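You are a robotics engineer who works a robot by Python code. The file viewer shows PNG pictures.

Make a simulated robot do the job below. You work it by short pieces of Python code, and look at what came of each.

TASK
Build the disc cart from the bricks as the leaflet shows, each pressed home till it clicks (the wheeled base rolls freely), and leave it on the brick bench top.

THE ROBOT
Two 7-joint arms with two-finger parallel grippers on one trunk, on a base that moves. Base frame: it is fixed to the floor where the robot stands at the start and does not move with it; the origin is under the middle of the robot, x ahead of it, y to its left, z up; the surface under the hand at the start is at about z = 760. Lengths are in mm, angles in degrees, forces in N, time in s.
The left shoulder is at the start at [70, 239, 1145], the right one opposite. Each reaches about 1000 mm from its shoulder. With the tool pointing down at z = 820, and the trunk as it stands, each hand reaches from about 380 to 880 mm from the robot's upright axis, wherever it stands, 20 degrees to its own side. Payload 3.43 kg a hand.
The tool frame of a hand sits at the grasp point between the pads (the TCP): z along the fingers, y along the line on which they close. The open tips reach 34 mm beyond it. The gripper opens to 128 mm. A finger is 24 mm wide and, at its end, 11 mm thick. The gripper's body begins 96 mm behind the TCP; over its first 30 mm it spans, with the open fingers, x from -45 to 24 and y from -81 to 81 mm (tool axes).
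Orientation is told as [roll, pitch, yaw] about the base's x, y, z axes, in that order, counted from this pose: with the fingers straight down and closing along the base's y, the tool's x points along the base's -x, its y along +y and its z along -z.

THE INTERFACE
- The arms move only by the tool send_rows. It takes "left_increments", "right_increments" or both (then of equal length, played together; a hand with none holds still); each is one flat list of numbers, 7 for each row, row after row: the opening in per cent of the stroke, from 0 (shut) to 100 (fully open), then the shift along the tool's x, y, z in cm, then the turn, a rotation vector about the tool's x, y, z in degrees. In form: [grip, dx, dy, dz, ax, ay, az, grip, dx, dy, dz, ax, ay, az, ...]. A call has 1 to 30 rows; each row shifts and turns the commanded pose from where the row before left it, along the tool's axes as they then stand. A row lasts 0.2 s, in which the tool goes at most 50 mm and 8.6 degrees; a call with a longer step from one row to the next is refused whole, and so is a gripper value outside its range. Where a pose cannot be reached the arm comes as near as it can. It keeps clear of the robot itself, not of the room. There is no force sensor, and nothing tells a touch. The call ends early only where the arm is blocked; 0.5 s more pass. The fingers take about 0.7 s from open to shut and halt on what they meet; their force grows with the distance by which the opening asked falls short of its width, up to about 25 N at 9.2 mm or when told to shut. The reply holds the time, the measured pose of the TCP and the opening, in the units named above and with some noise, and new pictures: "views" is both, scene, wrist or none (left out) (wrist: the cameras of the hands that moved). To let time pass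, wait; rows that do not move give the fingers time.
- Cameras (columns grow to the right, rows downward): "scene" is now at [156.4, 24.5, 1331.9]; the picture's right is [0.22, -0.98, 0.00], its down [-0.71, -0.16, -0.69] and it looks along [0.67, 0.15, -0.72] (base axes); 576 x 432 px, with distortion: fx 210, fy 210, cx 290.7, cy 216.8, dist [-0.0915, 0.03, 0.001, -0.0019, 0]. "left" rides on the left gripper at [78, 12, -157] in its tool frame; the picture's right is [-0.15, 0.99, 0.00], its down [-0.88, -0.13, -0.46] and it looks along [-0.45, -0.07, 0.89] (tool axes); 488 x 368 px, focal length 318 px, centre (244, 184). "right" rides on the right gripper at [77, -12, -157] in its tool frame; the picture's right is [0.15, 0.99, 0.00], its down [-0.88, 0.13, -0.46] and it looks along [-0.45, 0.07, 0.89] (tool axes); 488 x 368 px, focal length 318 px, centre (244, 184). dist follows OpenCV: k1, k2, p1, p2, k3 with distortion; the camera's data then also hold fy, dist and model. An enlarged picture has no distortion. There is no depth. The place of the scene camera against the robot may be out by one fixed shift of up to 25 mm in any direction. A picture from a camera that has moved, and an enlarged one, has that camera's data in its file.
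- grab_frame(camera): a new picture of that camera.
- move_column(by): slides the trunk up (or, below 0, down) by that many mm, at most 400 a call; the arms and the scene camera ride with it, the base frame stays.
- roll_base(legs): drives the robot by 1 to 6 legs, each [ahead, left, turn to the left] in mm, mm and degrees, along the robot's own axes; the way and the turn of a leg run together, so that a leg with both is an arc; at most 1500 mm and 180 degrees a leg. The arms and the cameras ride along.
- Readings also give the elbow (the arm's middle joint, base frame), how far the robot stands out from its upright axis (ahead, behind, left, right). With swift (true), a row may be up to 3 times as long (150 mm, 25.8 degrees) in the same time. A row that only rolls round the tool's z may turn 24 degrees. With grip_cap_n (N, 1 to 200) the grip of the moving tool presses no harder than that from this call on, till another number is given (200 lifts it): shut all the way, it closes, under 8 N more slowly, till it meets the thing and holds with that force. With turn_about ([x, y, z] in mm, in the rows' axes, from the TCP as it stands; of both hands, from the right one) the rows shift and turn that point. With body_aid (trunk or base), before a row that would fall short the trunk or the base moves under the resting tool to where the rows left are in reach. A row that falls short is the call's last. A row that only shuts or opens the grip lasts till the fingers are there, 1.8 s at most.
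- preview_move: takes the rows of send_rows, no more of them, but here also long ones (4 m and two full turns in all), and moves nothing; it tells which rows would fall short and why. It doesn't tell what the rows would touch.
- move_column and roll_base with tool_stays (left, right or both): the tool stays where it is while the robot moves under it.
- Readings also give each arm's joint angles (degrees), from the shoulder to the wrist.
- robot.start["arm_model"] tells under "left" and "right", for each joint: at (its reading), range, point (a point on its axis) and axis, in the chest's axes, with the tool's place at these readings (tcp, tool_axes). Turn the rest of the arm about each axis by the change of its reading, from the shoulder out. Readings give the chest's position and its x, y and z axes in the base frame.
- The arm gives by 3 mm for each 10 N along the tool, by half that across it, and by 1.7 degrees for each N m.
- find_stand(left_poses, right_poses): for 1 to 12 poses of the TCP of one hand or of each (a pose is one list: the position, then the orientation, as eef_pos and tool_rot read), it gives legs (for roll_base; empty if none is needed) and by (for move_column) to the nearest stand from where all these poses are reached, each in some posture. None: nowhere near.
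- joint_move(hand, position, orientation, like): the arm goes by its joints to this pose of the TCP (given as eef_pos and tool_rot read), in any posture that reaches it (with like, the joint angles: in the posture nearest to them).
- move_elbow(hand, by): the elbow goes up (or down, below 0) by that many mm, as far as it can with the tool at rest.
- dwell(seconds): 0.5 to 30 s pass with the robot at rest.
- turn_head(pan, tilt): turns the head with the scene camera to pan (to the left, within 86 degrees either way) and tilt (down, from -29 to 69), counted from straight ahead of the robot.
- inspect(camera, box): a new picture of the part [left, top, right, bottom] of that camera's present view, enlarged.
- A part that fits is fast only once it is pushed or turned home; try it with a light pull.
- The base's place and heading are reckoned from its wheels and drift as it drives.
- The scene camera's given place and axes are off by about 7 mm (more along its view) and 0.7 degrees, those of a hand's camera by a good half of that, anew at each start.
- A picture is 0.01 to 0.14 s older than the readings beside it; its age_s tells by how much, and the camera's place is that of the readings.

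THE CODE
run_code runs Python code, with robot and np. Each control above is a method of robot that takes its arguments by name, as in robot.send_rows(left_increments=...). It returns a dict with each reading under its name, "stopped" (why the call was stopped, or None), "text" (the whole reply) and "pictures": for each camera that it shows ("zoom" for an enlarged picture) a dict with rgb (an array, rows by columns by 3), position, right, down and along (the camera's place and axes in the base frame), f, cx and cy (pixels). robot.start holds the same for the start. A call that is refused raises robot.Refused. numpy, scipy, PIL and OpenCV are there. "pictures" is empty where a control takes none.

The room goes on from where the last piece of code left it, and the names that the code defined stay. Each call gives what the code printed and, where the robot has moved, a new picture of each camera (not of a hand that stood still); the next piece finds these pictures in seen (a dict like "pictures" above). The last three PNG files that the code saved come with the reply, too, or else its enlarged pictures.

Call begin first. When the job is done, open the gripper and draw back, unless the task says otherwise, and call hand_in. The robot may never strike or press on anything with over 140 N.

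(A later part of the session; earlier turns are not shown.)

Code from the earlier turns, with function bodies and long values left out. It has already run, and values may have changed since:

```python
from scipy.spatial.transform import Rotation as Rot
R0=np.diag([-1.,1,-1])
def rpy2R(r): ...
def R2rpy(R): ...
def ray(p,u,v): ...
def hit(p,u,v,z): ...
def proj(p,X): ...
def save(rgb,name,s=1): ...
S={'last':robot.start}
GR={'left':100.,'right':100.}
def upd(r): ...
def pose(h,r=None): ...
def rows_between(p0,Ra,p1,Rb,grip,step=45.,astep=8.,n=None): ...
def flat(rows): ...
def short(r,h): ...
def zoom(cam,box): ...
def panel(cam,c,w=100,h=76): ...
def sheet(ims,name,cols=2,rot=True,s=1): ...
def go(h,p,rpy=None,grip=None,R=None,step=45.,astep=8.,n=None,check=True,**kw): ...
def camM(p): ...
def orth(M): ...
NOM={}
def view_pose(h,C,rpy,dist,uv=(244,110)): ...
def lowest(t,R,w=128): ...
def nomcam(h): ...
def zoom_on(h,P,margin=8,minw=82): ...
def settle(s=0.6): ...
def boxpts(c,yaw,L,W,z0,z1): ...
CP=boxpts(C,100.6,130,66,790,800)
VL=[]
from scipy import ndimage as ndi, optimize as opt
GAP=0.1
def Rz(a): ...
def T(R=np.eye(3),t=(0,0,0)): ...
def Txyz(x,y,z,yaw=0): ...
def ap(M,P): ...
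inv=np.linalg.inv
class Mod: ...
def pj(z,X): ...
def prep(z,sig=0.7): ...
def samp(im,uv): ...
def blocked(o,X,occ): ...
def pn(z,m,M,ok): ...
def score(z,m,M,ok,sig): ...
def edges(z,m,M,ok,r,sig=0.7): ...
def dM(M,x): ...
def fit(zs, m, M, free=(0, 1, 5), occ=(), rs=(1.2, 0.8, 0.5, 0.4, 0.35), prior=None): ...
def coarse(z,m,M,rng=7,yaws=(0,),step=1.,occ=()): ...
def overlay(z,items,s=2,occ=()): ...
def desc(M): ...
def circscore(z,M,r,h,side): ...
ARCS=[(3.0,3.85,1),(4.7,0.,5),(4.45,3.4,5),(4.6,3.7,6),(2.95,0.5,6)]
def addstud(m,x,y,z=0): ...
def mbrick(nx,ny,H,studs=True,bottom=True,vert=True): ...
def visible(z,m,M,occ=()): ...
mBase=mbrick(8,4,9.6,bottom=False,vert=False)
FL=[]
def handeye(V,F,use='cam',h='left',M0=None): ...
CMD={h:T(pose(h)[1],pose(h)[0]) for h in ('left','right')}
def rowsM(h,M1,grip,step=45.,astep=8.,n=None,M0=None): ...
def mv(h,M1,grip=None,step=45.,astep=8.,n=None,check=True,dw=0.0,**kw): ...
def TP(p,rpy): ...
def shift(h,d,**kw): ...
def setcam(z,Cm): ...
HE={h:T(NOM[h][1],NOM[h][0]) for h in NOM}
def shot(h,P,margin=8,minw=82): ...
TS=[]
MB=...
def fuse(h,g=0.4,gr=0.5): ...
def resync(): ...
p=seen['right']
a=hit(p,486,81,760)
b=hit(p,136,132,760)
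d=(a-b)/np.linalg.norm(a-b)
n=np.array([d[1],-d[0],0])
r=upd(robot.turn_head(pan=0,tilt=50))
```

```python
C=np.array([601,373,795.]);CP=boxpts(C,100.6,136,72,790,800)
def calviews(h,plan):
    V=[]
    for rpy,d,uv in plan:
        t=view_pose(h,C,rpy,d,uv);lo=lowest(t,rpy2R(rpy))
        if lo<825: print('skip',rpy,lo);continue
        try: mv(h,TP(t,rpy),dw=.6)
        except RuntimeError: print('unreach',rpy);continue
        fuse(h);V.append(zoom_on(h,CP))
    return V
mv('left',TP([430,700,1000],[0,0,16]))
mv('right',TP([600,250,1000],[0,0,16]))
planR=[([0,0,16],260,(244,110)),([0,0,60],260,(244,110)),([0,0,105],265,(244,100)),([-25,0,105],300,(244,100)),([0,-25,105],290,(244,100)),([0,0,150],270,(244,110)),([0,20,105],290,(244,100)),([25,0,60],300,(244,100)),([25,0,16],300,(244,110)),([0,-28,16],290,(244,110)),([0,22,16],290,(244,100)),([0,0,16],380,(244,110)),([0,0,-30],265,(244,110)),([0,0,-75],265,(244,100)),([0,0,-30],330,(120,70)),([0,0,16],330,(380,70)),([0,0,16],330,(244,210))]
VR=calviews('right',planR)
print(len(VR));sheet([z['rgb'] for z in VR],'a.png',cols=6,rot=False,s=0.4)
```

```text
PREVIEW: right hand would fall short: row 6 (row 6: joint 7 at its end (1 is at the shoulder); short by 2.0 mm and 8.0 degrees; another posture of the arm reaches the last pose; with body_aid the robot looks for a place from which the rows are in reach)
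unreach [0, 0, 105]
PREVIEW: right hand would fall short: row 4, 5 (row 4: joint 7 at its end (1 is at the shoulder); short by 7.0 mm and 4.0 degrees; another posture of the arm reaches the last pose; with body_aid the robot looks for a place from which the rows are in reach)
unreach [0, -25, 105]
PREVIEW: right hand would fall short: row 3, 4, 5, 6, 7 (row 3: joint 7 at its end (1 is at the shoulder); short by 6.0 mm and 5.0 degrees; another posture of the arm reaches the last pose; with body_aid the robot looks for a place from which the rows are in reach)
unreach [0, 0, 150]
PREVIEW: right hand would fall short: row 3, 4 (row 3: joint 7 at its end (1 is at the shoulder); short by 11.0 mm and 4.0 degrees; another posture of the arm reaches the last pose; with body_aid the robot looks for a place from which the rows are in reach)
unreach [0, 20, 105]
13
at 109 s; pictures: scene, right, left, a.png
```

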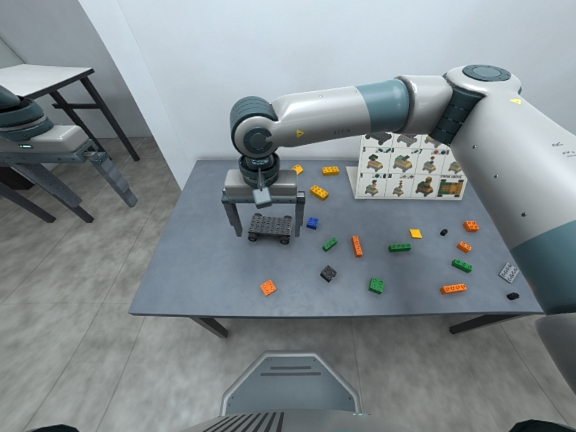

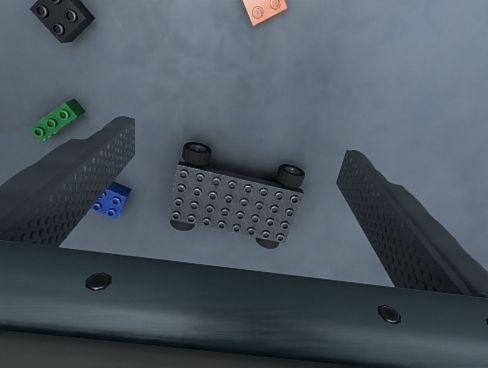

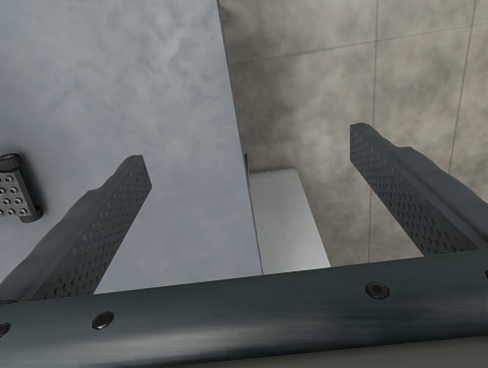

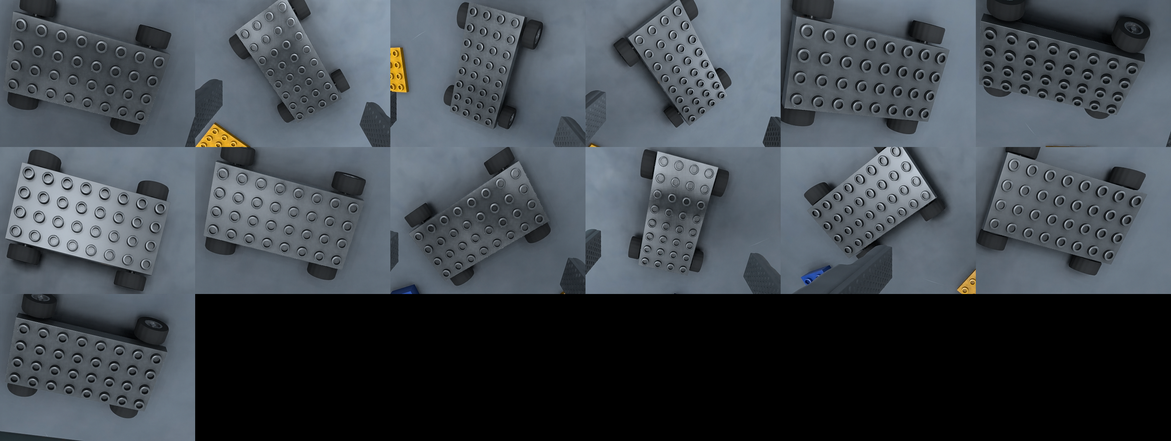

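```python
def fitbase_all(V,c,rng=9):
    F=[]
    for z in V:
        best=None
        M0=coarse(z,mBase,Txyz(*c),rng=rng,step=1.,yaws=(-1,0,1))
        for z0 in (-4,-2,0,2,4):
            v=M0[:3,3]-z['position'];M=M0.copy();M[:3,3]+=v*z0/v[2]
            M=coarse(z,mBase,M,rng=2,step=.5)
            M,i=fit(z,mBase,M,free=(0,1,2,5),rs=(.8,.6,.4));M,i=fit(z,mBase,M,free=range(6),rs=(.5,.4,.4))
            sc=score(z,mBase,M,visible(z,mBase,M),.7)
            if best is None or sc>best[0]: best=(sc,M,i)
        sc,M,i=best;F.append(M);print(desc(M),i['good'],i['med'])
    return F
FR=fitbase_all(VR,(601,373,795,100.6),12)
def avgT(Ms,w=None):
    return T(Rot.from_matrix([M[:3,:3] for M in Ms]).mean(w).as_matrix(),np.average([M[:3,3] for M in Ms],0,w))
def Ttool(z): return T(z['tool'][1],z['tool'][0])
def Tcam(z): return T(orth(camM(z)),z['position'])
GIV={'left':avgT([inv(Ttool(z))@Tcam(z) for z in VL]),'right':avgT([inv(Ttool(z))@Tcam(z) for z in VR])}
def handeye2(V,F,h,wc=.5,fs=False):
    G=np.array([[x,y,2] for x in(-56,0,56) for y in(-24,24)],float)
    CB=[inv(Tcam(z))@M for z,M in zip(V,F)]
    TT=[avgT([Ttool(z),Tcam(z)@inv(GIV[h])],[1-wc,wc]) for z in V]
    def res(x):
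        D=GIV[h]@T(Rot.from_rotvec(x[3:6],degrees=True).as_matrix(),x[:3]);M=Txyz(*x[6:10]);o=[]
        for t,cb in zip(TT,CB):
            cb=cb.copy();cb[:3,3]*=1+x[10]/100
            E=t@D@cb;o.append(np.r_[E[:3,3]-M[:3,3],Rot.from_matrix(E[:3,:3]@M[:3,:3].T).as_rotvec(degrees=True)*[2,2,4]])
        return np.concatenate(o+[[x[10]*(0 if fs else 100)]])
    d=desc(F[0]);so=opt.least_squares(res,np.r_[np.zeros(6),d[0],d[1],d[2],d[5],0],loss='soft_l1',f_scale=1.)
    r=so.fun[:-1].reshape(len(V),6);D=GIV[h]@T(Rot.from_rotvec(so.x[3:6],degrees=True).as_matrix(),so.x[:3])
    sd=np.sqrt(np.diag(np.linalg.pinv(so.jac.T@so.jac)))*r.std()
    print(h,wc,so.x.round(2),'rms',r.std(0).round(2),'cam in tool',D[:3,3].round(2),'sd',sd.round(2));return D
for h,V,F in (('left',VL,FL),('right',VR,FR)):
    print(GIV[h][:3,3])
    for wc in (0.001,.999): handeye2(V,F,h,wc)
    handeye2(V,F,h,.5,True);HE[h]=handeye2(V,F,h,.5)
```

```text
[598.12 362.99 797.62  -0.13  -0.22 100.04] 0.82 0.071
[601.97 361.3  796.16   0.08  -0.72 100.2 ] 0.74 0.1
[603.93 362.61 798.2    0.24  -0.25 100.2 ] 0.76 0.08
[603.59 360.76 795.06   0.04  -0.42 100.05] 0.69 0.115
[599.82 361.94 793.79  -0.04  -0.42 100.09] 0.86 0.068
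[596.73 362.96 793.61  -0.25  -0.33 100.15] 0.78 0.087
[599.71 364.68 798.06  -0.82  -0.2  100.08] 0.73 0.123
[598.1  363.11 795.52   0.07  -0.43 100.23] 0.78 0.108
[597.78 368.2  798.01   0.04   0.18 100.04] 0.74 0.095
[597.86 371.6  795.94  -0.1    0.52 100.08] 0.71 0.1
[596.93 367.58 796.02  -0.35   0.29 100.14] 0.76 0.112
[599.61 363.78 796.64  -0.08  -0.4  100.1 ] 0.79 0.078
[598.82 363.44 798.25  -0.07  -0.22 100.05] 0.77 0.055
[  76.99498581   11.86610032 -157.02823302]
left 0.001 [ -2.22   0.94   3.04   0.26   0.03   0.14 601.09 372.2  792.04 100.55  -0.  ] rms [0.63 0.37 0.55 0.5  0.57 0.43] cam in tool [  75.13    9.34 -154.75] sd [0.47 0.55 0.71 0.07 0.09 0.12 0.26 0.26 0.77 0.14 0.01]
left 0.999 [ -1.48   0.66   4.11   0.27  -0.05   0.33 601.11 372.85 790.95 100.35  -0.  ] rms [0.52 0.74 0.85 0.47 0.57 0.26] cam in tool [  74.78   10.04 -153.67] sd [0.54 0.65 0.82 0.09 0.11 0.17 0.31 0.32 0.89 0.18 0.01]
left 0.5 [ -1.9    0.35   5.09   0.26  -0.     0.22 601.03 372.52 791.37 100.47  -0.47] rms [0.4  0.36 0.62 0.48 0.56 0.28] cam in tool [  74.68    9.61 -152.66] sd [0.41 0.52 0.9  0.07 0.08 0.12 0.23 0.23 0.67 0.13 0.22]
left 0.5 [ -1.88   0.7    3.72   0.26  -0.01   0.23 601.06 372.5  791.33 100.45  -0.  ] rms [0.42 0.45 0.61 0.48 0.56 0.28] cam in tool [  74.98    9.67 -154.04] sd [0.42 0.51 0.63 0.07 0.08 0.12 0.23 0.23 0.69 0.13 0.  ]
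[  76.71379308  -11.12069249 -156.78706273]
right 0.001 [  3.13   3.8    5.85   0.3   -0.2   -0.07 601.52 367.14 792.91 100.08  -0.  ] rms [0.35 0.69 0.52 0.31 0.42 0.45] cam in tool [  71.19   -7.13 -153.31] sd [0.41 0.46 0.53 0.07 0.08 0.12 0.23 0.26 0.57 0.14 0.  ]
right 0.999 [  2.47   4.04   6.96   0.3   -0.06  -0.24 602.46 367.34 791.96 100.3   -0.  ] rms [0.58 0.37 0.83 0.37 0.43 0.26] cam in tool [  70.39   -7.68 -152.44] sd [0.45 0.48 0.54 0.07 0.09 0.13 0.23 0.24 0.59 0.14 0.01]
right 0.5 [  2.78   3.69   7.35   0.3   -0.13  -0.16 602.04 367.25 792.41 100.2   -0.33] rms [0.38 0.35 0.57 0.33 0.41 0.32] cam in tool [  70.56   -7.39 -151.93] sd [0.34 0.39 0.7  0.06 0.07 0.1  0.18 0.19 0.45 0.11 0.19]
right 0.5 [  2.81   3.91   6.42   0.3   -0.13  -0.16 602.01 367.25 792.4  100.2   -0.  ] rms [0.33 0.39 0.61 0.33 0.41 0.32] cam in tool [  70.79   -7.4  -152.85] sd [0.35 0.38 0.43 0.06 0.07 0.1  0.19 0.2  0.46 0.11 0.  ]
at 109 s; pictures: none, as the robot has not moved
```

```python
def grip(h,w,cap=None,n=1):
    GR[h]=float(np.clip(w/128*100,0,100));kw={} if cap is None else dict(grip_cap_n=cap)
    r=upd(robot.send_rows(**{h+'_increments':[GR[h],0,0,0,0,0,0]*n},views='none',**kw));return r[h+'_width']
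def toolshot(h,Pt,margin=8,minw=82):
    t,R=pose(h);z=zoom_on(h,t+np.asarray(Pt)@R.T,margin,minw);return setcam(z,HE[h])
def mfing(w,sides=(-1,1)):
    m=Mod()
    for s in sides:
        y=s*w/2
        for x in(-12,12): m.line((x,y,-10),(x,y,34),(0,-s,0),(np.sign(x),0,0),0,1.5)
        m.line((-12,y,34),(12,y,34),(0,-s,0),(0,0,1),0,1.5)
        m.line((12,y,34),(12,y+s*11,34),(1,0,0),(0,0,1),0,1.5)
    return m.done()
mv('right',TP([560,-50,950],[0,0,16]));mv('left',TP([480,500,950],[0,0,16]),dw=.5)
ims=[];FZ={}
for h in ('left','right'):
    w=S['last'][h+'_width']
    for s in(-1,1):
        z=toolshot(h,[[x,s*(w/2+y),zz] for x in(-12,12) for y in(0,11) for zz in(20,34)]);FZ[h,s]=z;ims.append(overlay(z,[(mfing(w),np.eye(4))],s=1))
    grip(h,32);settle();w=S['last'][h+'_width'];print(w)
    z=toolshot(h,[[x,s*(w/2+11),zz] for x in(-12,12) for s in(-1,1) for zz in(10,34)]);FZ[h,0]=z;ims.append(overlay(z,[(mfing(w),np.eye(4))],s=1))
sheet(ims,'a.png',cols=3,rot=False,s=1.1)
```

```text
31.7
31.5
at 118 s; pictures: scene, right, left, a.png
```

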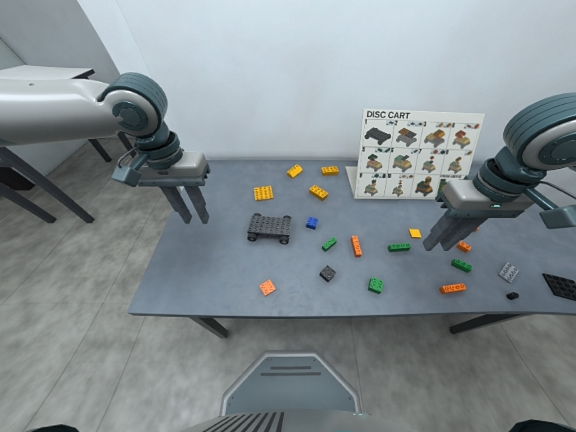

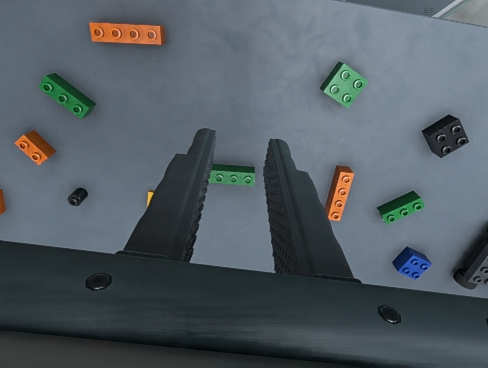

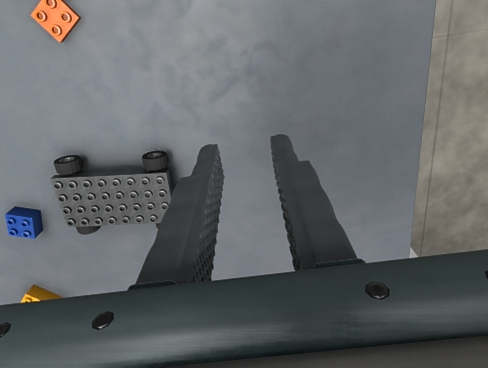

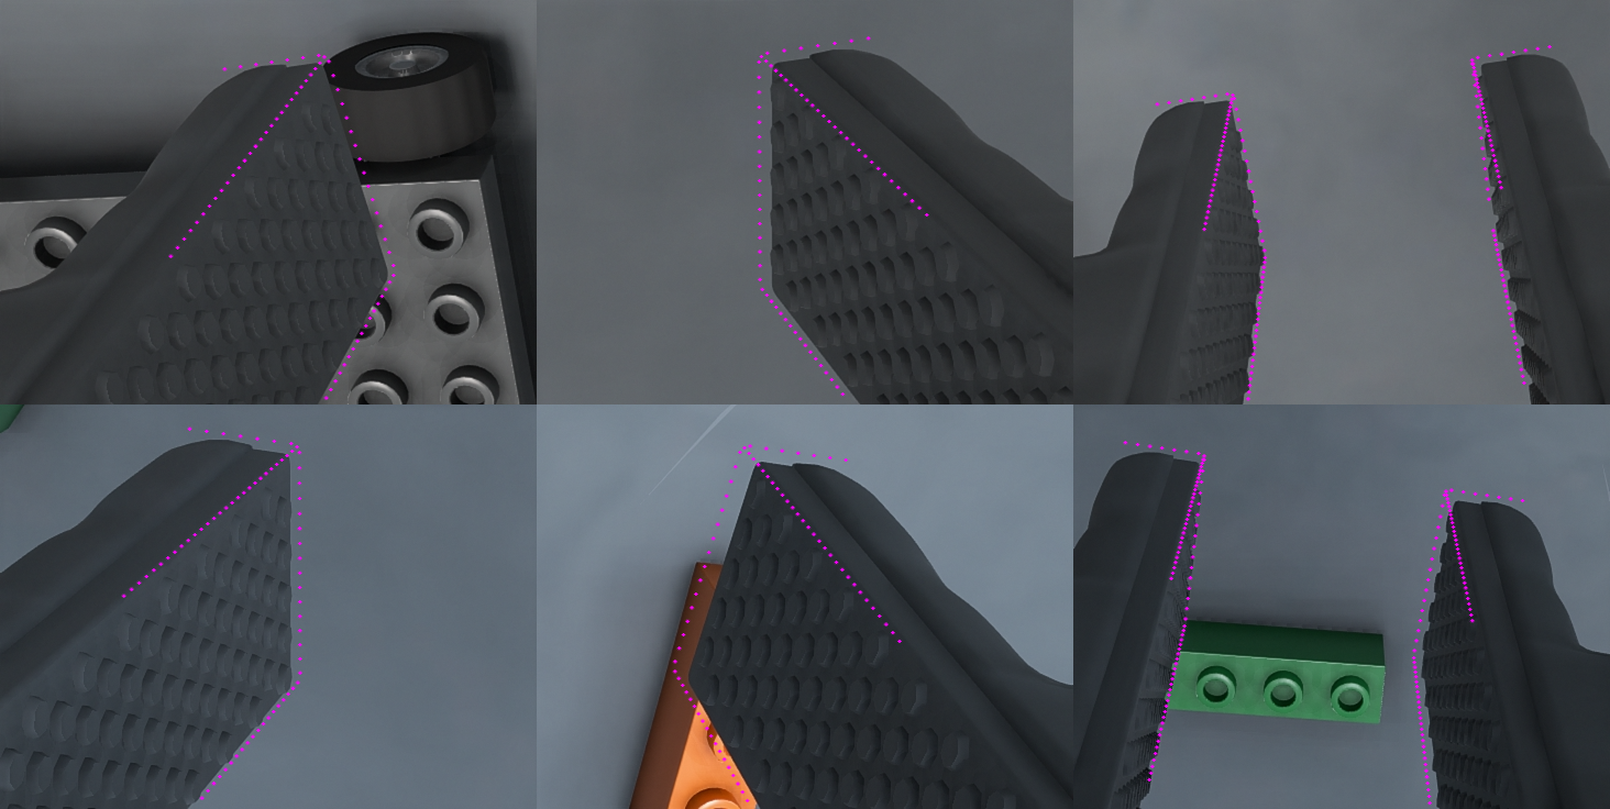

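```python
def focc(Mt,w):
    o=[]
    for s in(-1,1):
        a,b=sorted([s*(w/2-.5),s*(w/2+12)]);o.append((Mt,np.array([-13,a,5]),np.array([13,b,35])))
        a,b=sorted([s*(w/2-.5),s*(w/2+22)]);o.append((Mt,np.array([-13,a,-96]),np.array([13,b,12])))
    o.append((Mt,np.array([-45,-90,-130]),np.array([26,90,-94])))
    return o
def shot(h,P,margin=8,minw=82,fz=True):
    t,R=pose(h)
    NOM[h]=(HE[h][:3,3],HE[h][:3,:3])
    z=zoom_on(h,P,margin,minw)
    if fz:
        est=avgT([Ttool(z),Tcam(z)@inv(GIV[h])]);g=.55 if np.linalg.norm(est[:3,3]-CMD[h][:3,3])<4 else 1
        CMD[h]=avgT([CMD[h],est],[1.0001-g,g])
    z['cmd']=CMD[h].copy();z['occ']=focc(CMD[h],z['w'])
    return setcam(z,CMD[h]@HE[h])
for h in HE: NOM[h]=(HE[h][:3,3],HE[h][:3,:3])
def corners(m,M,pad=0):
    lo,hi=m.boxes[0];lo=lo-[pad,pad,0];hi=hi+[pad,pad,4]
    return ap(M,np.array([[x,y,z] for x in(lo[0],hi[0]) for y in(lo[1],hi[1]) for z in(lo[2],hi[2])]))
def look(h,C,rpy,dist=260,uv=(244,120),zmin=810):
    t=view_pose(h,C,rpy,dist,uv);lo=lowest(t,rpy2R(rpy))
    assert lo>zmin,lo
    mv(h,TP(t,rpy),dw=.6);fuse(h,.3,.3)
resync();grip('left',128);grip('right',128)
look('left',[757,455,768],[0,0,16],300)
r=robot.grab_frame(camera='left')
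z=shot('left',boxpts([757,455],0,110,110,760,770));save(z['rgb'],'a.png')
```

```text
at 123 s; pictures: scene, right, left, a.png
```

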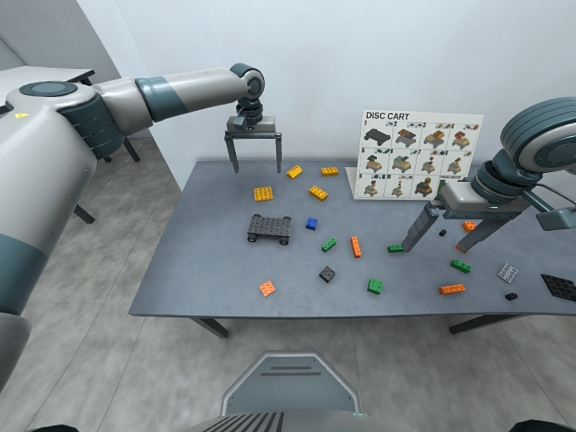

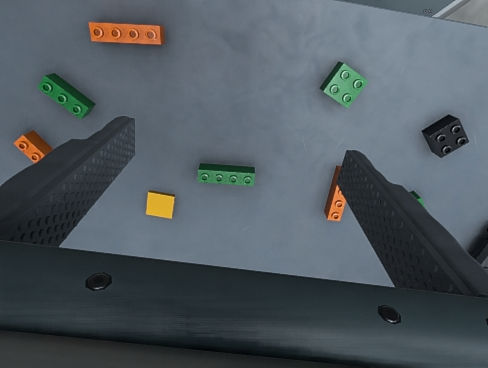

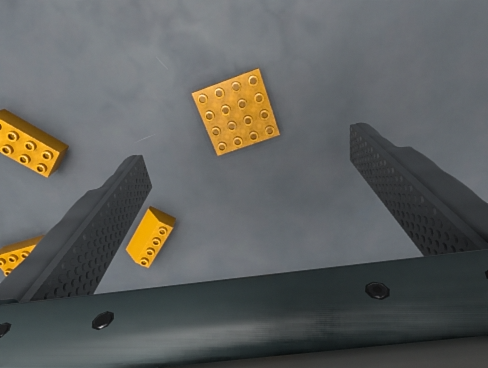

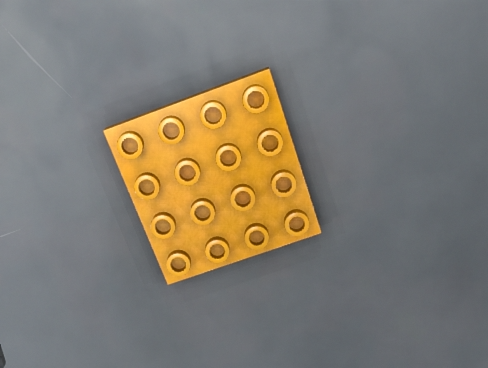

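```python
def fromcorners(z,uvs,zt):
    P=np.array([hit(z,u,v,zt) for u,v in uvs]);d=P[1]-P[0]+P[2]-P[3]
    return Txyz(*P.mean(0),np.degrees(np.arctan2(d[1],d[0])))
def fitz(z,m,M,dzs=(-3,-1.5,0,1.5,3),rng=1.5,free=(0,1,2,5),occ=(),yaws=(0,)):
    best=None
    for z0 in dzs:
        v=M[:3,3]-z['position'];M1=M.copy();M1[:3,3]+=v*z0/v[2]
        M1=coarse(z,m,M1,rng=rng,step=.5,occ=occ,yaws=yaws)
        M1,i=fit(z,m,M1,free=free,rs=(.8,.6,.45,.35,.35),occ=occ)
        sc=score(z,m,M1,visible(z,m,M1,list(occ)+z.get('occ',[])),.7)
        if best is None or sc>best[0]: best=(sc,M1,i)
    return best[1],best[2]
mP44=mbrick(4,4,6.4,bottom=False,vert=False)
M=fromcorners(z,[(104,130),(269,69),(321,233),(168,284)],766);print(desc(M))
z=shot('left',corners(mP44,M));M,i=fitz(z,mP44,M);print(desc(M),i['good'],i['med']);za=z
look('left',M[:3,3],[0,-30,30],270)
z=shot('left',corners(mP44,M));M2,i=fitz(z,mP44,M);print(desc(M2),i['good'],i['med'])
def hscan(z,nx,ny,M,Hs):
    out=[]
    for H in Hs:
        m=mbrick(nx,ny,H,studs=False);ok=visible(z,m,M,z['occ'])&(m.K==2);out.append(score(z,m,M,ok,.7))
    return Hs[int(np.argmax(out))]
print('H',hscan(z,4,4,M2,np.arange(3,12,.1)))
sheet([overlay(za,[(mP44,M)]),overlay(z,[(mP44,M2)])],'a.png',rot=False,s=.7)
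```

```text
[753.03 448.54 766.     0.     0.   116.63]
[753.09 448.75 766.28   0.     0.   116.82] 0.98 0.056
[752.39 449.14 766.37   0.     0.   116.81] 0.81 0.089
H 6.100000000000003
at 125 s; pictures: scene, left, a.png
```

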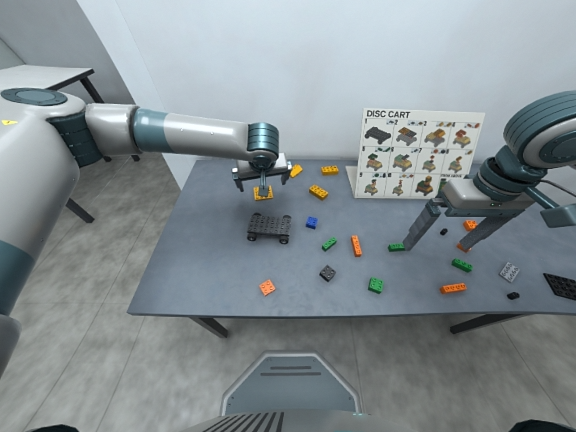

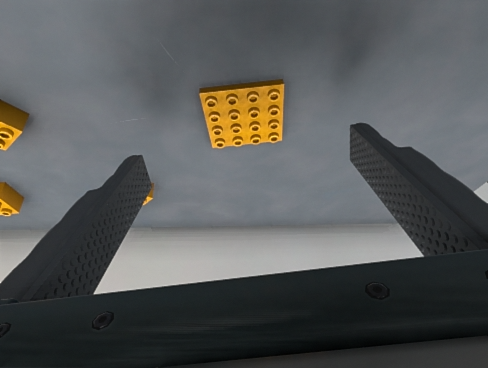

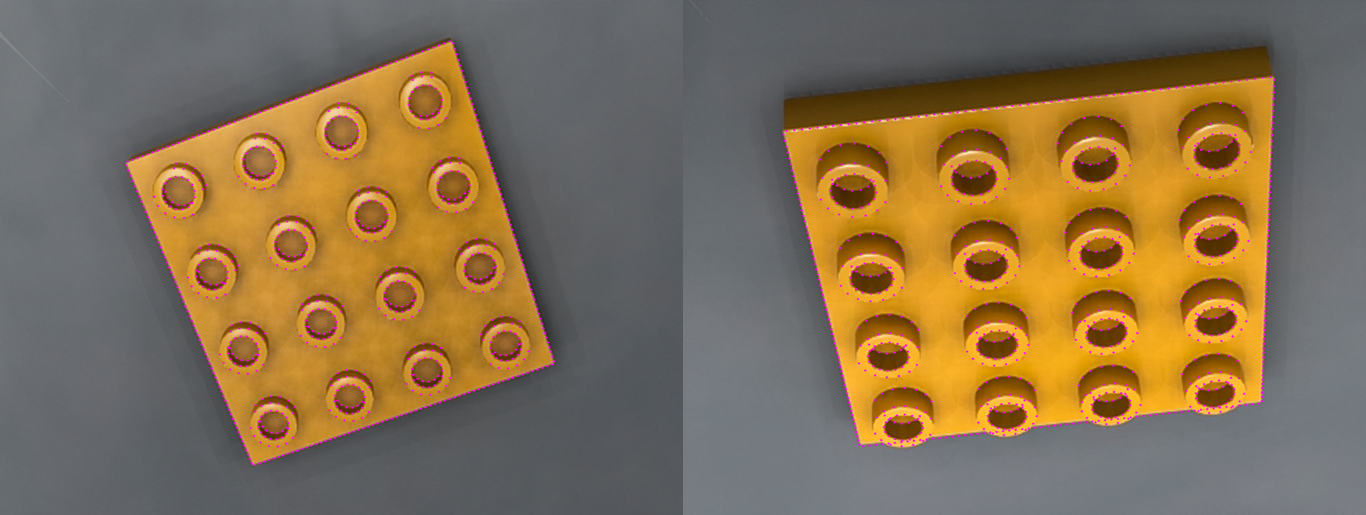

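```python
data=[(za,(4,4),M),(z,(4,4),M2)]+[(VL[k],(8,4),FL[k]) for k in (0,5,6,7,13)]+[(VR[k],(8,4),FR[k]) for k in (0,2,4,5,12)]
def mk(d): return mbrick(*d,6.4,bottom=False,vert=False)
for it,rs in enumerate((.6,.5,.4,.35)):
    OB=[]
    for k,(zz,d,Mx) in enumerate(data):
        m=mk(d);Mx,i=fit(zz,m,Mx,free=range(6),rs=(rs,));data[k]=(zz,d,Mx)
        _,ok,e,n,w,kk=i['obs'][0]
        ns=d[0]*d[1]*len(ARCS)*16;aid=np.r_[np.full(len(m.P)-ns,-1),np.tile(np.repeat(np.arange(len(ARCS)),16),d[0]*d[1])]
        out=np.where(aid[:,None]<0,m.N2,np.cross(m.D,[0,0,1]))
        OB.append((zz,Mx,m.P[ok],aid[ok],out[ok],e,n,w,kk))
    na=len(ARCS)
    def res(x):
        dr=np.r_[x[:na],x[2*na]];dh=np.r_[x[na:2*na],0];o=[]
        for k,(zz,Mx,P,aid,out,e,n,w,kk) in enumerate(OB):
            P2=P+out*dr[aid][:,None]+np.outer(dh[aid],[0,0,1])
            o.append(((pj(zz,ap(dM(Mx,x[2*na+1+6*k:2*na+7+6*k]),P2))-e)*n).sum(1)*w/kk)
        return np.concatenate(o)
    so=opt.least_squares(res,np.zeros(2*na+1+6*len(OB)),loss='cauchy',f_scale=.12,max_nfev=15)
    ARCS=[(round(r+so.x[i],2),round(h+so.x[na+i],2),k) for i,(r,h,k) in enumerate(ARCS)];GAP-=so.x[2*na]
    data=[(zz,d,dM(Mx,so.x[2*na+1+6*k:2*na+7+6*k])) for k,(zz,d,Mx) in enumerate(data)]
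    print([(float(a),float(b)) for a,b,c in ARCS],round(GAP,2),np.median(np.abs(so.fun)))
for zz,d,Mx in data[:2]: print(desc(Mx))
```

```text
[(2.99, 4.03), (4.7, 0.2), (4.52, 3.87), (4.5, 4.23), (2.87, 0.88)] 0.26 0.051887289371382185
[(2.99, 4.04), (4.7, 0.21), (4.52, 3.87), (4.5, 4.24), (2.84, 0.92)] 0.26 0.048074343972758636
[(2.99, 4.04), (4.71, 0.21), (4.52, 3.87), (4.51, 4.23), (2.84, 0.93)] 0.26 0.04848977586200259
[(2.99, 4.04), (4.71, 0.22), (4.52, 3.87), (4.51, 4.24), (2.84, 0.93)] 0.26 0.048129475710725234
[752.87 448.74 767.    -0.11   0.   116.82]
[751.7  448.79 766.9    0.15  -0.14 116.84]
at 125 s; pictures: none, as the robot has not moved
```

```python
HS=4.3;ZT=760.3
mP44=mbrick(4,4,6.4);mBase=mbrick(8,4,9.6,bottom=False,vert=False)
def yawof(M): return np.degrees(np.arctan2(M[1,0],M[0,0]))
def near(a,ref,per): return a+per*np.round((ref-a)/per)
def grasp_pose(M,H,yawref,axis,tip,off=(0,0),per=180):
    # axis: the piece's axis on which the fingers close ('x' or 'y'); tip: tip height over the piece's underside
    yw=near(yawof(M)+(0 if axis=='y' else 90),yawref,per)
    p=ap(M,[off[0],off[1],-H+tip+34]);return TP(p,[0,0,yw])
def up(M,d): M=M.copy();M[2,3]+=d;return M
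def err(h,Mt):
    E=inv(CMD[h])@Mt;return np.r_[E[:3,3],Rot.from_matrix(E[:3,:3]).as_rotvec(degrees=True)].round(2)
PC={}
M=data[0][2];M=Txyz(*M[:3,3],yawof(M))
Mg=grasp_pose(M,6.4,-70,'y',1.0,per=90);print(R2rpy(Mg[:3,:3]),Mg[:3,3])
mv('left',up(Mg,90),grip=84/1.28);mv('left',up(Mg,20),dw=.6)
z=shot('left',corners(mP44,M));M,i=fitz(z,mP44,M,rng=2.5);print(desc(M),i['good'],i['med'],S['last']['left_joint angles'])
Mg=grasp_pose(M,6.4,-70,'y',1.0,per=90);mv('left',Mg,step=10,dw=.6)
z=shot('left',corners(mP44,M));M,i=fitz(z,mP44,M);print(desc(M),i['good'],i['med']);Mg=grasp_pose(M,6.4,-70,'y',1.0,per=90);print(err('left',Mg))
save(overlay(z,[(mP44,M)]),'a.png',.7)
```

```text
[  0.          0.        -63.1779512] [752.87424526 448.7439523  795.60248205]
[752.59 448.16 766.52   0.     0.   116.74] 0.98 0.04 [88.3, 18.2, -102.2, 70.3, 92.5, -77.1, -27.3]
[752.32 447.92 765.84   0.     0.   116.73] 0.97 0.043
[ 0.12 -0.36  0.34  0.11  0.05  0.17]
at 132 s; pictures: scene, left, a.png
```

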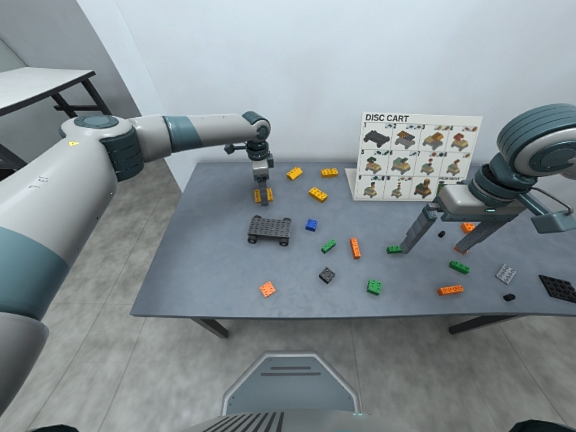

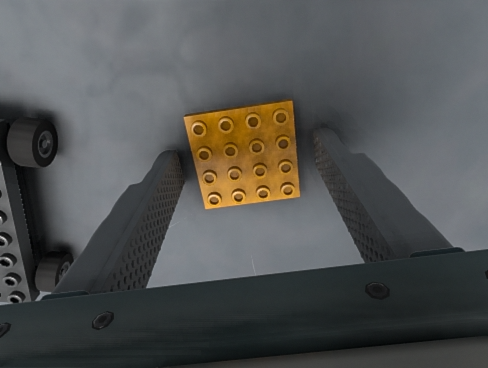

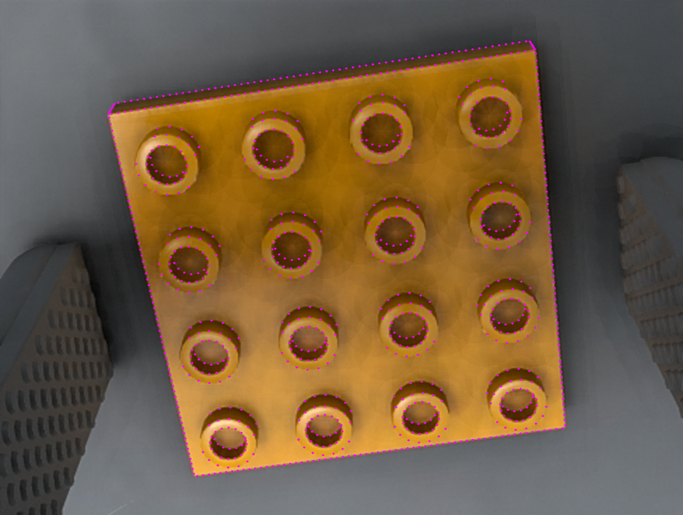

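```python
def inhand(h,m,G,free=range(6),show=None,rng=1.0,dzs=(-1,0,1)):
    M=CMD[h]@G;z=shot(h,corners(m,M));M=CMD[h]@G
    M,i=fitz(z,m,M,dzs=dzs,rng=rng);M4=M
    M,i=fit(z,m,M,free=free,rs=(.5,.4,.35,.35))
    G=inv(CMD[h])@M
    e=Rot.from_matrix(G[:3,:3]@R0).as_euler('xyz',degrees=True)
    print('inhand',G[:3,3].round(2),e.round(2),'good',i['good'],i['med'],'4dof',(inv(CMD[h])@M4)[:3,3].round(2),'w',z['w'])
    S['zi']=z;S['Mi']=M
    return G
G=inv(CMD['left'])@M;print(G[:3,3].round(2))
print(grip('left',66),grip('left',0));settle()
G=inhand('left',mP44,G)
shift('left',[0,0,70],step=20,dw=.6)
G=inhand('left',mP44,G);save(overlay(S['zi'],[(mP44,S['Mi'])]),'a.png',.7)
```

```text
[ 0.15 -0.42 28.94]
66.3 62.8
inhand [-0.11  0.27 28.85] [  -0.04   -0.03 -179.83] good 0.96 0.045 4dof [-0.11  0.27 28.85] w 62.8
inhand [-0.12  0.25 28.91] [  -0.12   -0.04 -179.81] good 0.97 0.04 4dof [-0.12  0.25 28.93] w 62.8
at 136 s; pictures: scene, left, a.png
```

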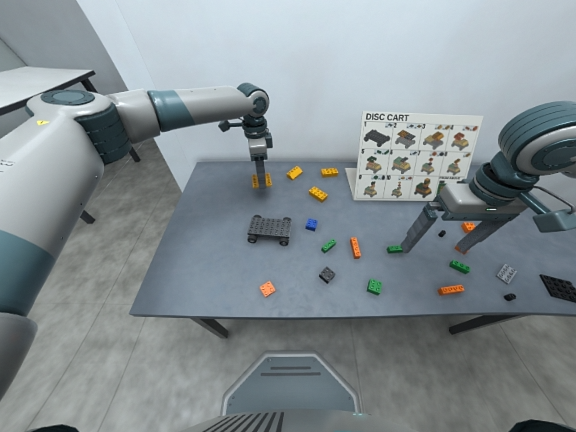

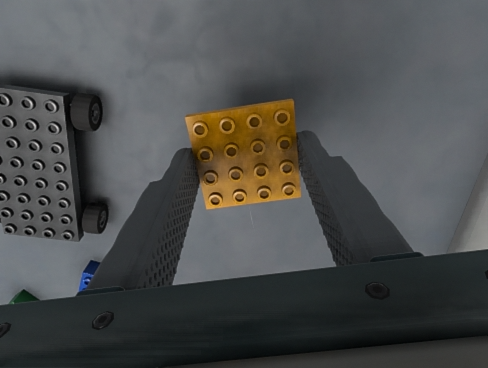

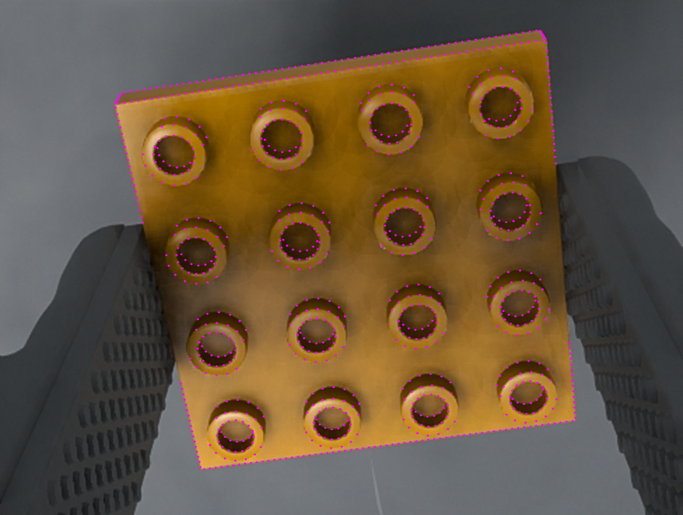

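```python
def union(items):
    u=Mod();bx=[]
    for m,L in items:
        R=L[:3,:3];u.P+=list(ap(L,m.P));u.D+=list(m.D@R.T);u.N1+=list(m.N1@R.T);u.N2+=list(m.N2@R.T);u.K+=list(m.K)
        for lo,hi in m.boxes:
            a,b=ap(L,lo),ap(L,hi);bx.append((np.minimum(a,b),np.maximum(a,b)))
    u.done();u.boxes=bx
    keep=np.ones(len(u.P),bool)
    for lo,hi in bx:
        keep&=~((u.P>lo+[.3,.3,-.01])&(u.P<hi-[.3,.3,.3])).all(1)
    for a in 'P D N1 N2 K'.split(): setattr(u,a,getattr(u,a)[keep])
    return u
BUILT=[('base',mBase,np.eye(4))]
def cartmod(): return union([(m,L) for n,m,L in BUILT])
S['cart']=cartmod();S['MC']=Txyz(602,367.3,792.4,100.2)
def pocc(m,M,pad=.5): return [(M,lo-pad,hi+[pad,pad,4.5]) for lo,hi in m.boxes]
def cartpts(MC):
    lo=np.min([b[0] for b in S['cart'].boxes],0);hi=np.max([b[1] for b in S['cart'].boxes],0)
    return np.concatenate([ap(MC,np.array([[x,y,b[1][2]] for x in(b[0][0],b[1][0]) for y in(b[0][1],b[1][1])])) for b in S['cart'].boxes])
def seecart(h,held=None,rng=2.,dzs=(-1.5,0,1.5),yaws=(0,),P=None,free=(0,1,2,5)):
    MC=S['MC'];z=shot(h,cartpts(MC) if P is None else P,margin=5)
    if held: z['occ']=z['occ']+pocc(held[0],CMD[h]@held[1])
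    MC,i=fitz(z,S['cart'],MC,rng=rng,dzs=dzs,yaws=yaws,free=free);S['MC']=MC;S['zc']=z;S['ic']=i
    return z,i
def showcart(h,held=None,name='a.png',s=.7):
    z=S['zc'];im=overlay(z,[(S['cart'],S['MC'])])
    save(im,name,s)
def ltarget(L,G,yawref,per):
    best=None
    for k in range(0,360,per):
        L2=L@Txyz(0,0,0,k);yw=R2rpy((S['MC']@L2@inv(G))[:3,:3])[2];d=abs(near(yw,yawref,360)-yawref)
        if best is None or d<best[0]: best=(d,L2)
    return best[1]
def relerr(h,L,G):
    E=inv(S['MC'])@CMD[h]@G
    return np.r_[E[:3,3]-L[:3,3],Rot.from_matrix(E[:3,:3]@L[:3,:3].T).as_rotvec(degrees=True)].round(2)
def tgt(L,G,d=(0,0,0)): return S['MC']@T(np.eye(3),d)@L@inv(G)
h='left';m=mP44
L=ltarget(Txyz(-32,0,6.4),G,-80,90)
mv(h,tgt(L,G,(0,0,35)),dw=.6)
z,i=seecart(h,(m,G),rng=6,yaws=(-1,0,1));print(desc(S['MC']),i['good'],i['med'],relerr(h,L,G))
for dz in (15,7):
    mv(h,tgt(L,G,(0,0,dz)),step=15,dw=.6);z,i=seecart(h,(m,G));print(desc(S['MC']),i['good'],i['med'],relerr(h,L,G))
showcart(h)
```

```text
[602.28 367.22 791.01   0.     0.   100.25] 0.78 0.109 [ 0.97  0.81 37.03  0.14 -0.01 -0.03]
[602.38 367.25 791.46   0.     0.   100.37] 0.79 0.101 [-0.15 -0.03 15.17 -0.17  0.2  -0.11]
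[602.28 366.83 791.39   0.     0.   100.35] 0.82 0.098 [ 0.05 -0.39  6.79 -0.05 -0.09 -0.01]
at 141 s; pictures: scene, left, a.png
```

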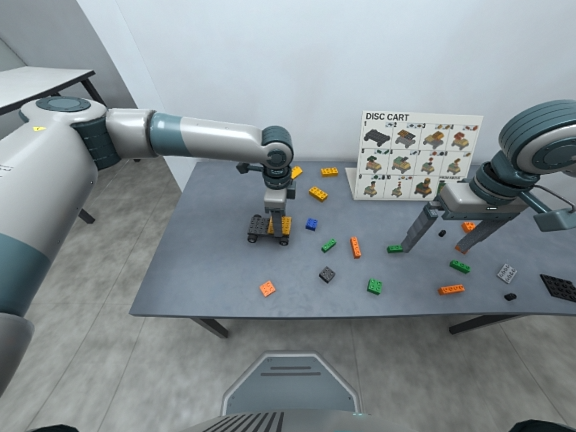

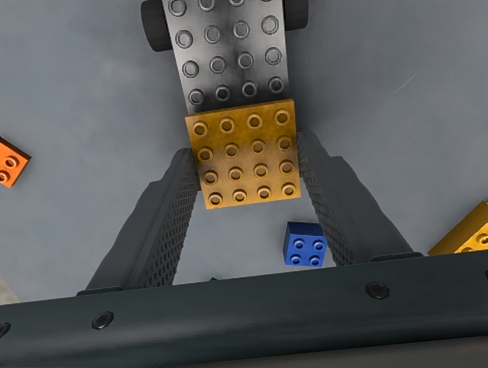

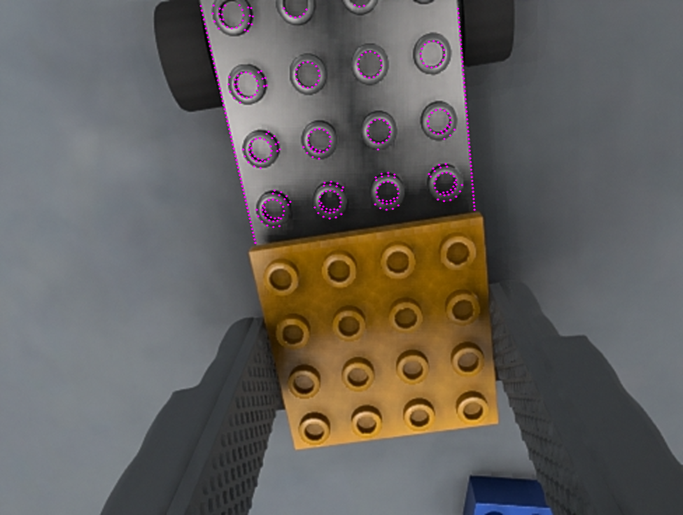

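```python
def both(h,m,G,L,tag=''):
    # one look at the held piece and the cart; gives the piece's pose against its place
    z,i=seecart(h,(m,G),rng=1.5,dzs=(-1,0,1))
    z2=shot(h,corners(m,CMD[h]@G),fz=False);M=CMD[h]@G
    M,j=fitz(z2,m,M,dzs=(-2,-1,0,1,2),rng=1.5);M,j=fit(z2,m,M,free=range(6),rs=(.5,.4,.35));G2=inv(CMD[h])@M
    S['zi']=z2;S['Mi']=M
    print(tag,'rel',relerr(h,L,G2),'cart',desc(S['MC'])[[0,1,2,5]],i['good'],'G',G2[:3,3].round(2),j['good'],'tcp',S['last'][h+'_eef_pos'],S['last'][h+'_tool_rot'],S['last'][h+'_width'])
    return G2
for dz in (3,0):
    mv(h,tgt(L,G,(0,0,dz)),step=2,dw=.6);G=both(h,m,G,L,dz)
showcart(h)
```

```text
3 rel [ 0.01  0.15  3.78 -0.15 -0.14 -0.14] cart [602.6  366.73 791.27 100.49] 0.8 G [-0.09  0.26 28.81] 0.98 tcp [608.9, 333.7, 830.7] [0.3, 0.1, -79.4] 62.8
0 rel [ 0.06  0.05  3.44  0.14  0.15 -0.14] cart [602.85 365.87 792.27 100.36] 0.81 G [-0.08  0.27 28.83] 0.98 tcp [609.1, 333.5, 830.4] [0.0, -0.2, -79.6] 62.8
at 144 s; pictures: scene, left, a.png
```

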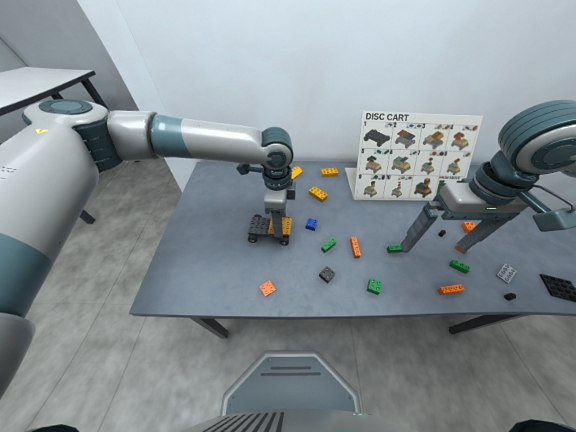

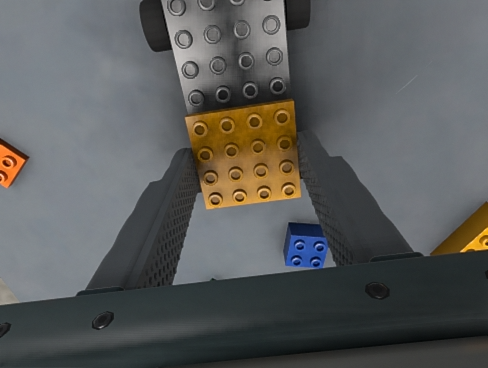

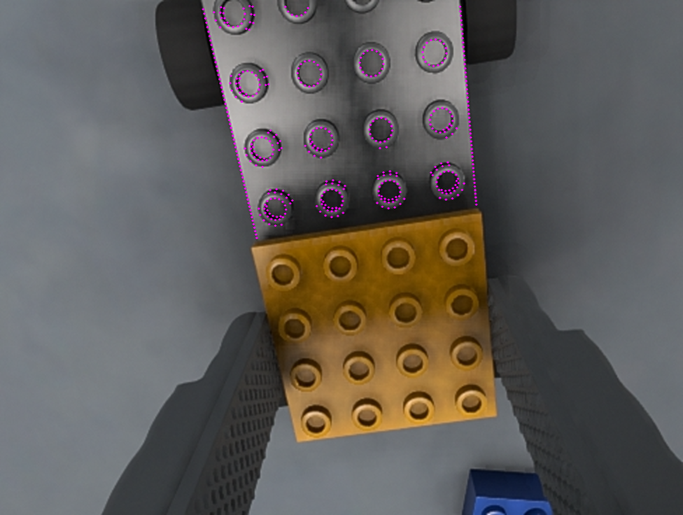

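```python
def push(h,d,n=None,back=0):
    n=n or max(1,int(np.ceil(abs(d)/2)))
    rows=[[GR[h],0,0,d/10/n,0,0,0]]*n
    if back: rows+=[[GR[h],0,0,0,0,0,0]]*2+[[GR[h],0,0,-back/10/2,0,0,0]]*2
    r=upd(robot.send_rows(**{h+'_increments':flat(rows)},views='none'))
    if r['stopped']: print('STOPPED',r['stopped'])
    return r
for k in range(3):
    r=push(h,3);settle();G=both(h,m,G,L,k)
    if relerr(h,L,G)[2]<0.8: break
print(r['text'])
```

```text
0 rel [ 0.05  0.04  3.39  0.09  0.11 -0.12] cart [602.49 365.68 791.97 100.39] 0.79 G [-0.08  0.26 28.82] 0.97 tcp [607.5, 333.1, 830.6] [0.1, -0.2, -79.6] 62.8
1 rel [ 0.04  0.11  3.15  0.04  0.12 -0.15] cart [602.4  365.6  791.93 100.44] 0.82 G [-0.08  0.26 28.83] 0.97 tcp [607.5, 333.1, 830.4] [0.1, -0.2, -79.6] 62.8
2 rel [ 0.01  0.1   2.95  0.    0.12 -0.13] cart [602.36 365.38 792.01 100.43] 0.83 G [-0.09  0.25 28.83] 0.98 tcp [607.5, 332.8, 830.4] [0.1, -0.3, -79.6] 62.8
time: 147.4
left_eef_pos: [607.5, 333.0, 830.4]
left_tool_rot: [0.1, -0.2, -79.6]
left_width: 62.8
left_joint angles: [89.5, 20.5, -102.1, 104.5, 86.3, -77.9, -11.4]
left_elbow: [452.3, 630.6, 1139.8]
right_eef_pos: [560.8, -50.4, 949.4]
right_tool_rot: [0.2, 0.2, 16.1]
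right_width: 127.8
right_joint angles: [96.9, 69.3, -90.1, 139.6, -83.4, 92.1, -109.3]
right_elbow: [507.4, -382.8, 1171.0]
left joints allow a turn about the tool's z of: [160.0, -180.0]
trunk travel left (down, up): [-629.0, 311.0]
robot x, y, heading: [86.2, 146.6, 16.3]
stands out: [616.0, 299.0, 426.0, 697.0]
chest position: [93.1, 147.7, 1148.2]
chest axes: [[0.9597, 0.2809, -0.0013], [-0.2809, 0.9597, 0.0014], [0.0017, -0.001, 1.0]]
head pan, tilt: [0.1, 50.0]
at 148 s; pictures: scene, 318_zoom.png, 321_zoom.png, 322_zoom.png
```

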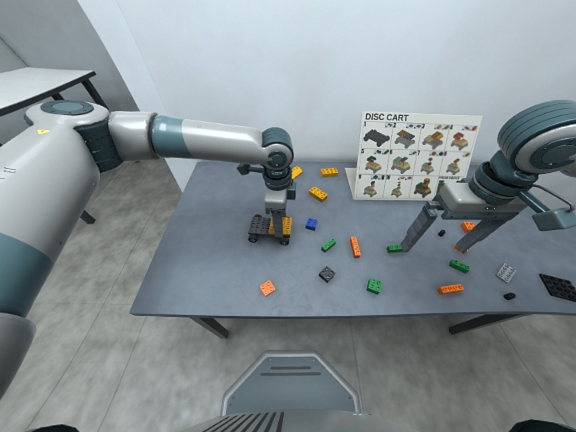

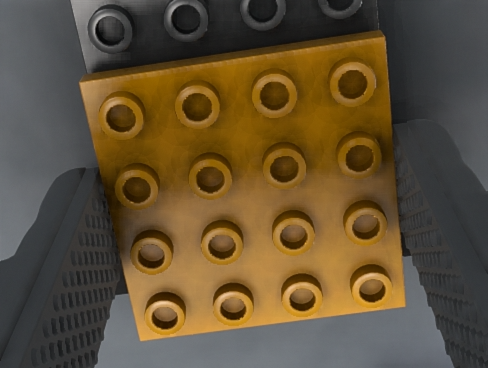

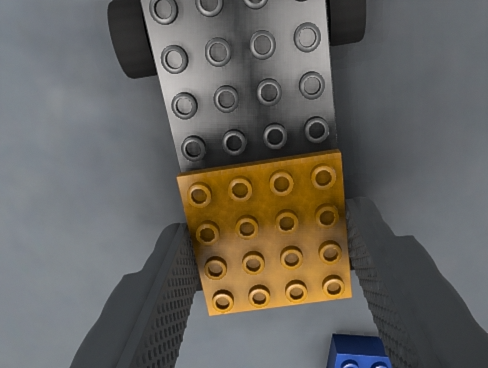

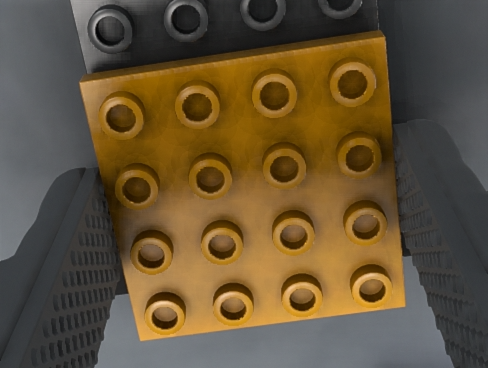

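```python
r=push(h,-2);settle();G=both(h,m,G,L,'back');print(S['last']['chest axes'],S['last']['chest position']);save(np.zeros((8,8,3)),'a.png')
```

```text
back rel [ 0.06  0.07  3.04  0.04  0.13 -0.12] cart [602.36 365.19 791.83 100.42] 0.81 G [-0.09  0.24 28.81] 0.98 tcp [607.6, 332.7, 830.3] [0.1, -0.3, -79.6] 62.8
[[0.9597, 0.2809, -0.001], [-0.2809, 0.9597, 0.0013], [0.0014, -0.001, 1.0]] [91.3, 145.8, 1146.5]
at 149 s; pictures: scene, a.png
```

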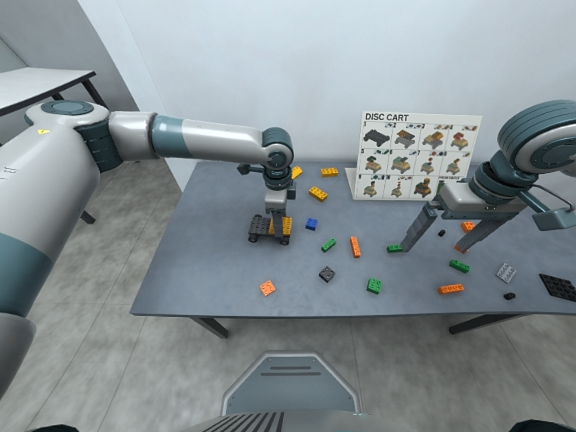

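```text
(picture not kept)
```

```python
def blank(): save(np.zeros((8,8,3)),'a.png')
for d in (4,2.5,2.5):
    r=push(h,d);settle();G=both(h,m,G,L,d);print(S['last']['chest axes'])
    if relerr(h,L,G)[2]<0.8 or r['stopped'] or G[2,3]<28: break
blank()
```

```text
4 rel [ 0.01  0.09  2.92 -0.02  0.03 -0.12] cart [602.84 365.19 792.19 100.45] 0.81 G [-0.1   0.24 28.37] 0.98 tcp [608.9, 333.6, 829.4] [0.1, -0.5, -79.5] 62.8
[[0.9597, 0.2809, -0.0008], [-0.2809, 0.9597, 0.0014], [0.0012, -0.0011, 1.0]]
2.5 rel [ 0.05  0.04  2.96 -0.11  0.02 -0.1 ] cart [603.17 364.63 793.48 100.44] 0.79 G [-0.06  0.25 25.59] 0.98 tcp [609.9, 332.2, 827.9] [0.0, -0.5, -79.5] 62.9
[[0.9597, 0.2809, -0.001], [-0.2809, 0.9597, 0.0014], [0.0013, -0.0011, 1.0]]
at 152 s; pictures: scene, left, a.png
```

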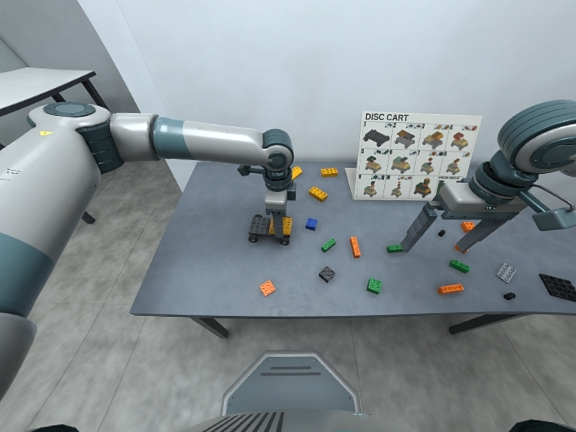

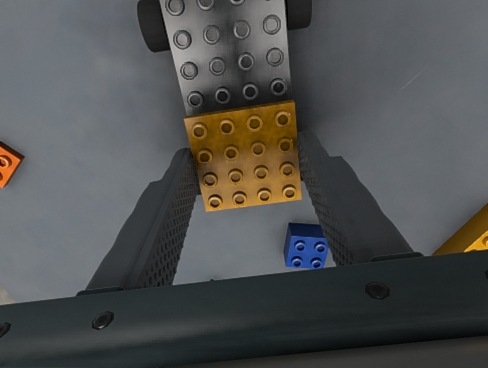

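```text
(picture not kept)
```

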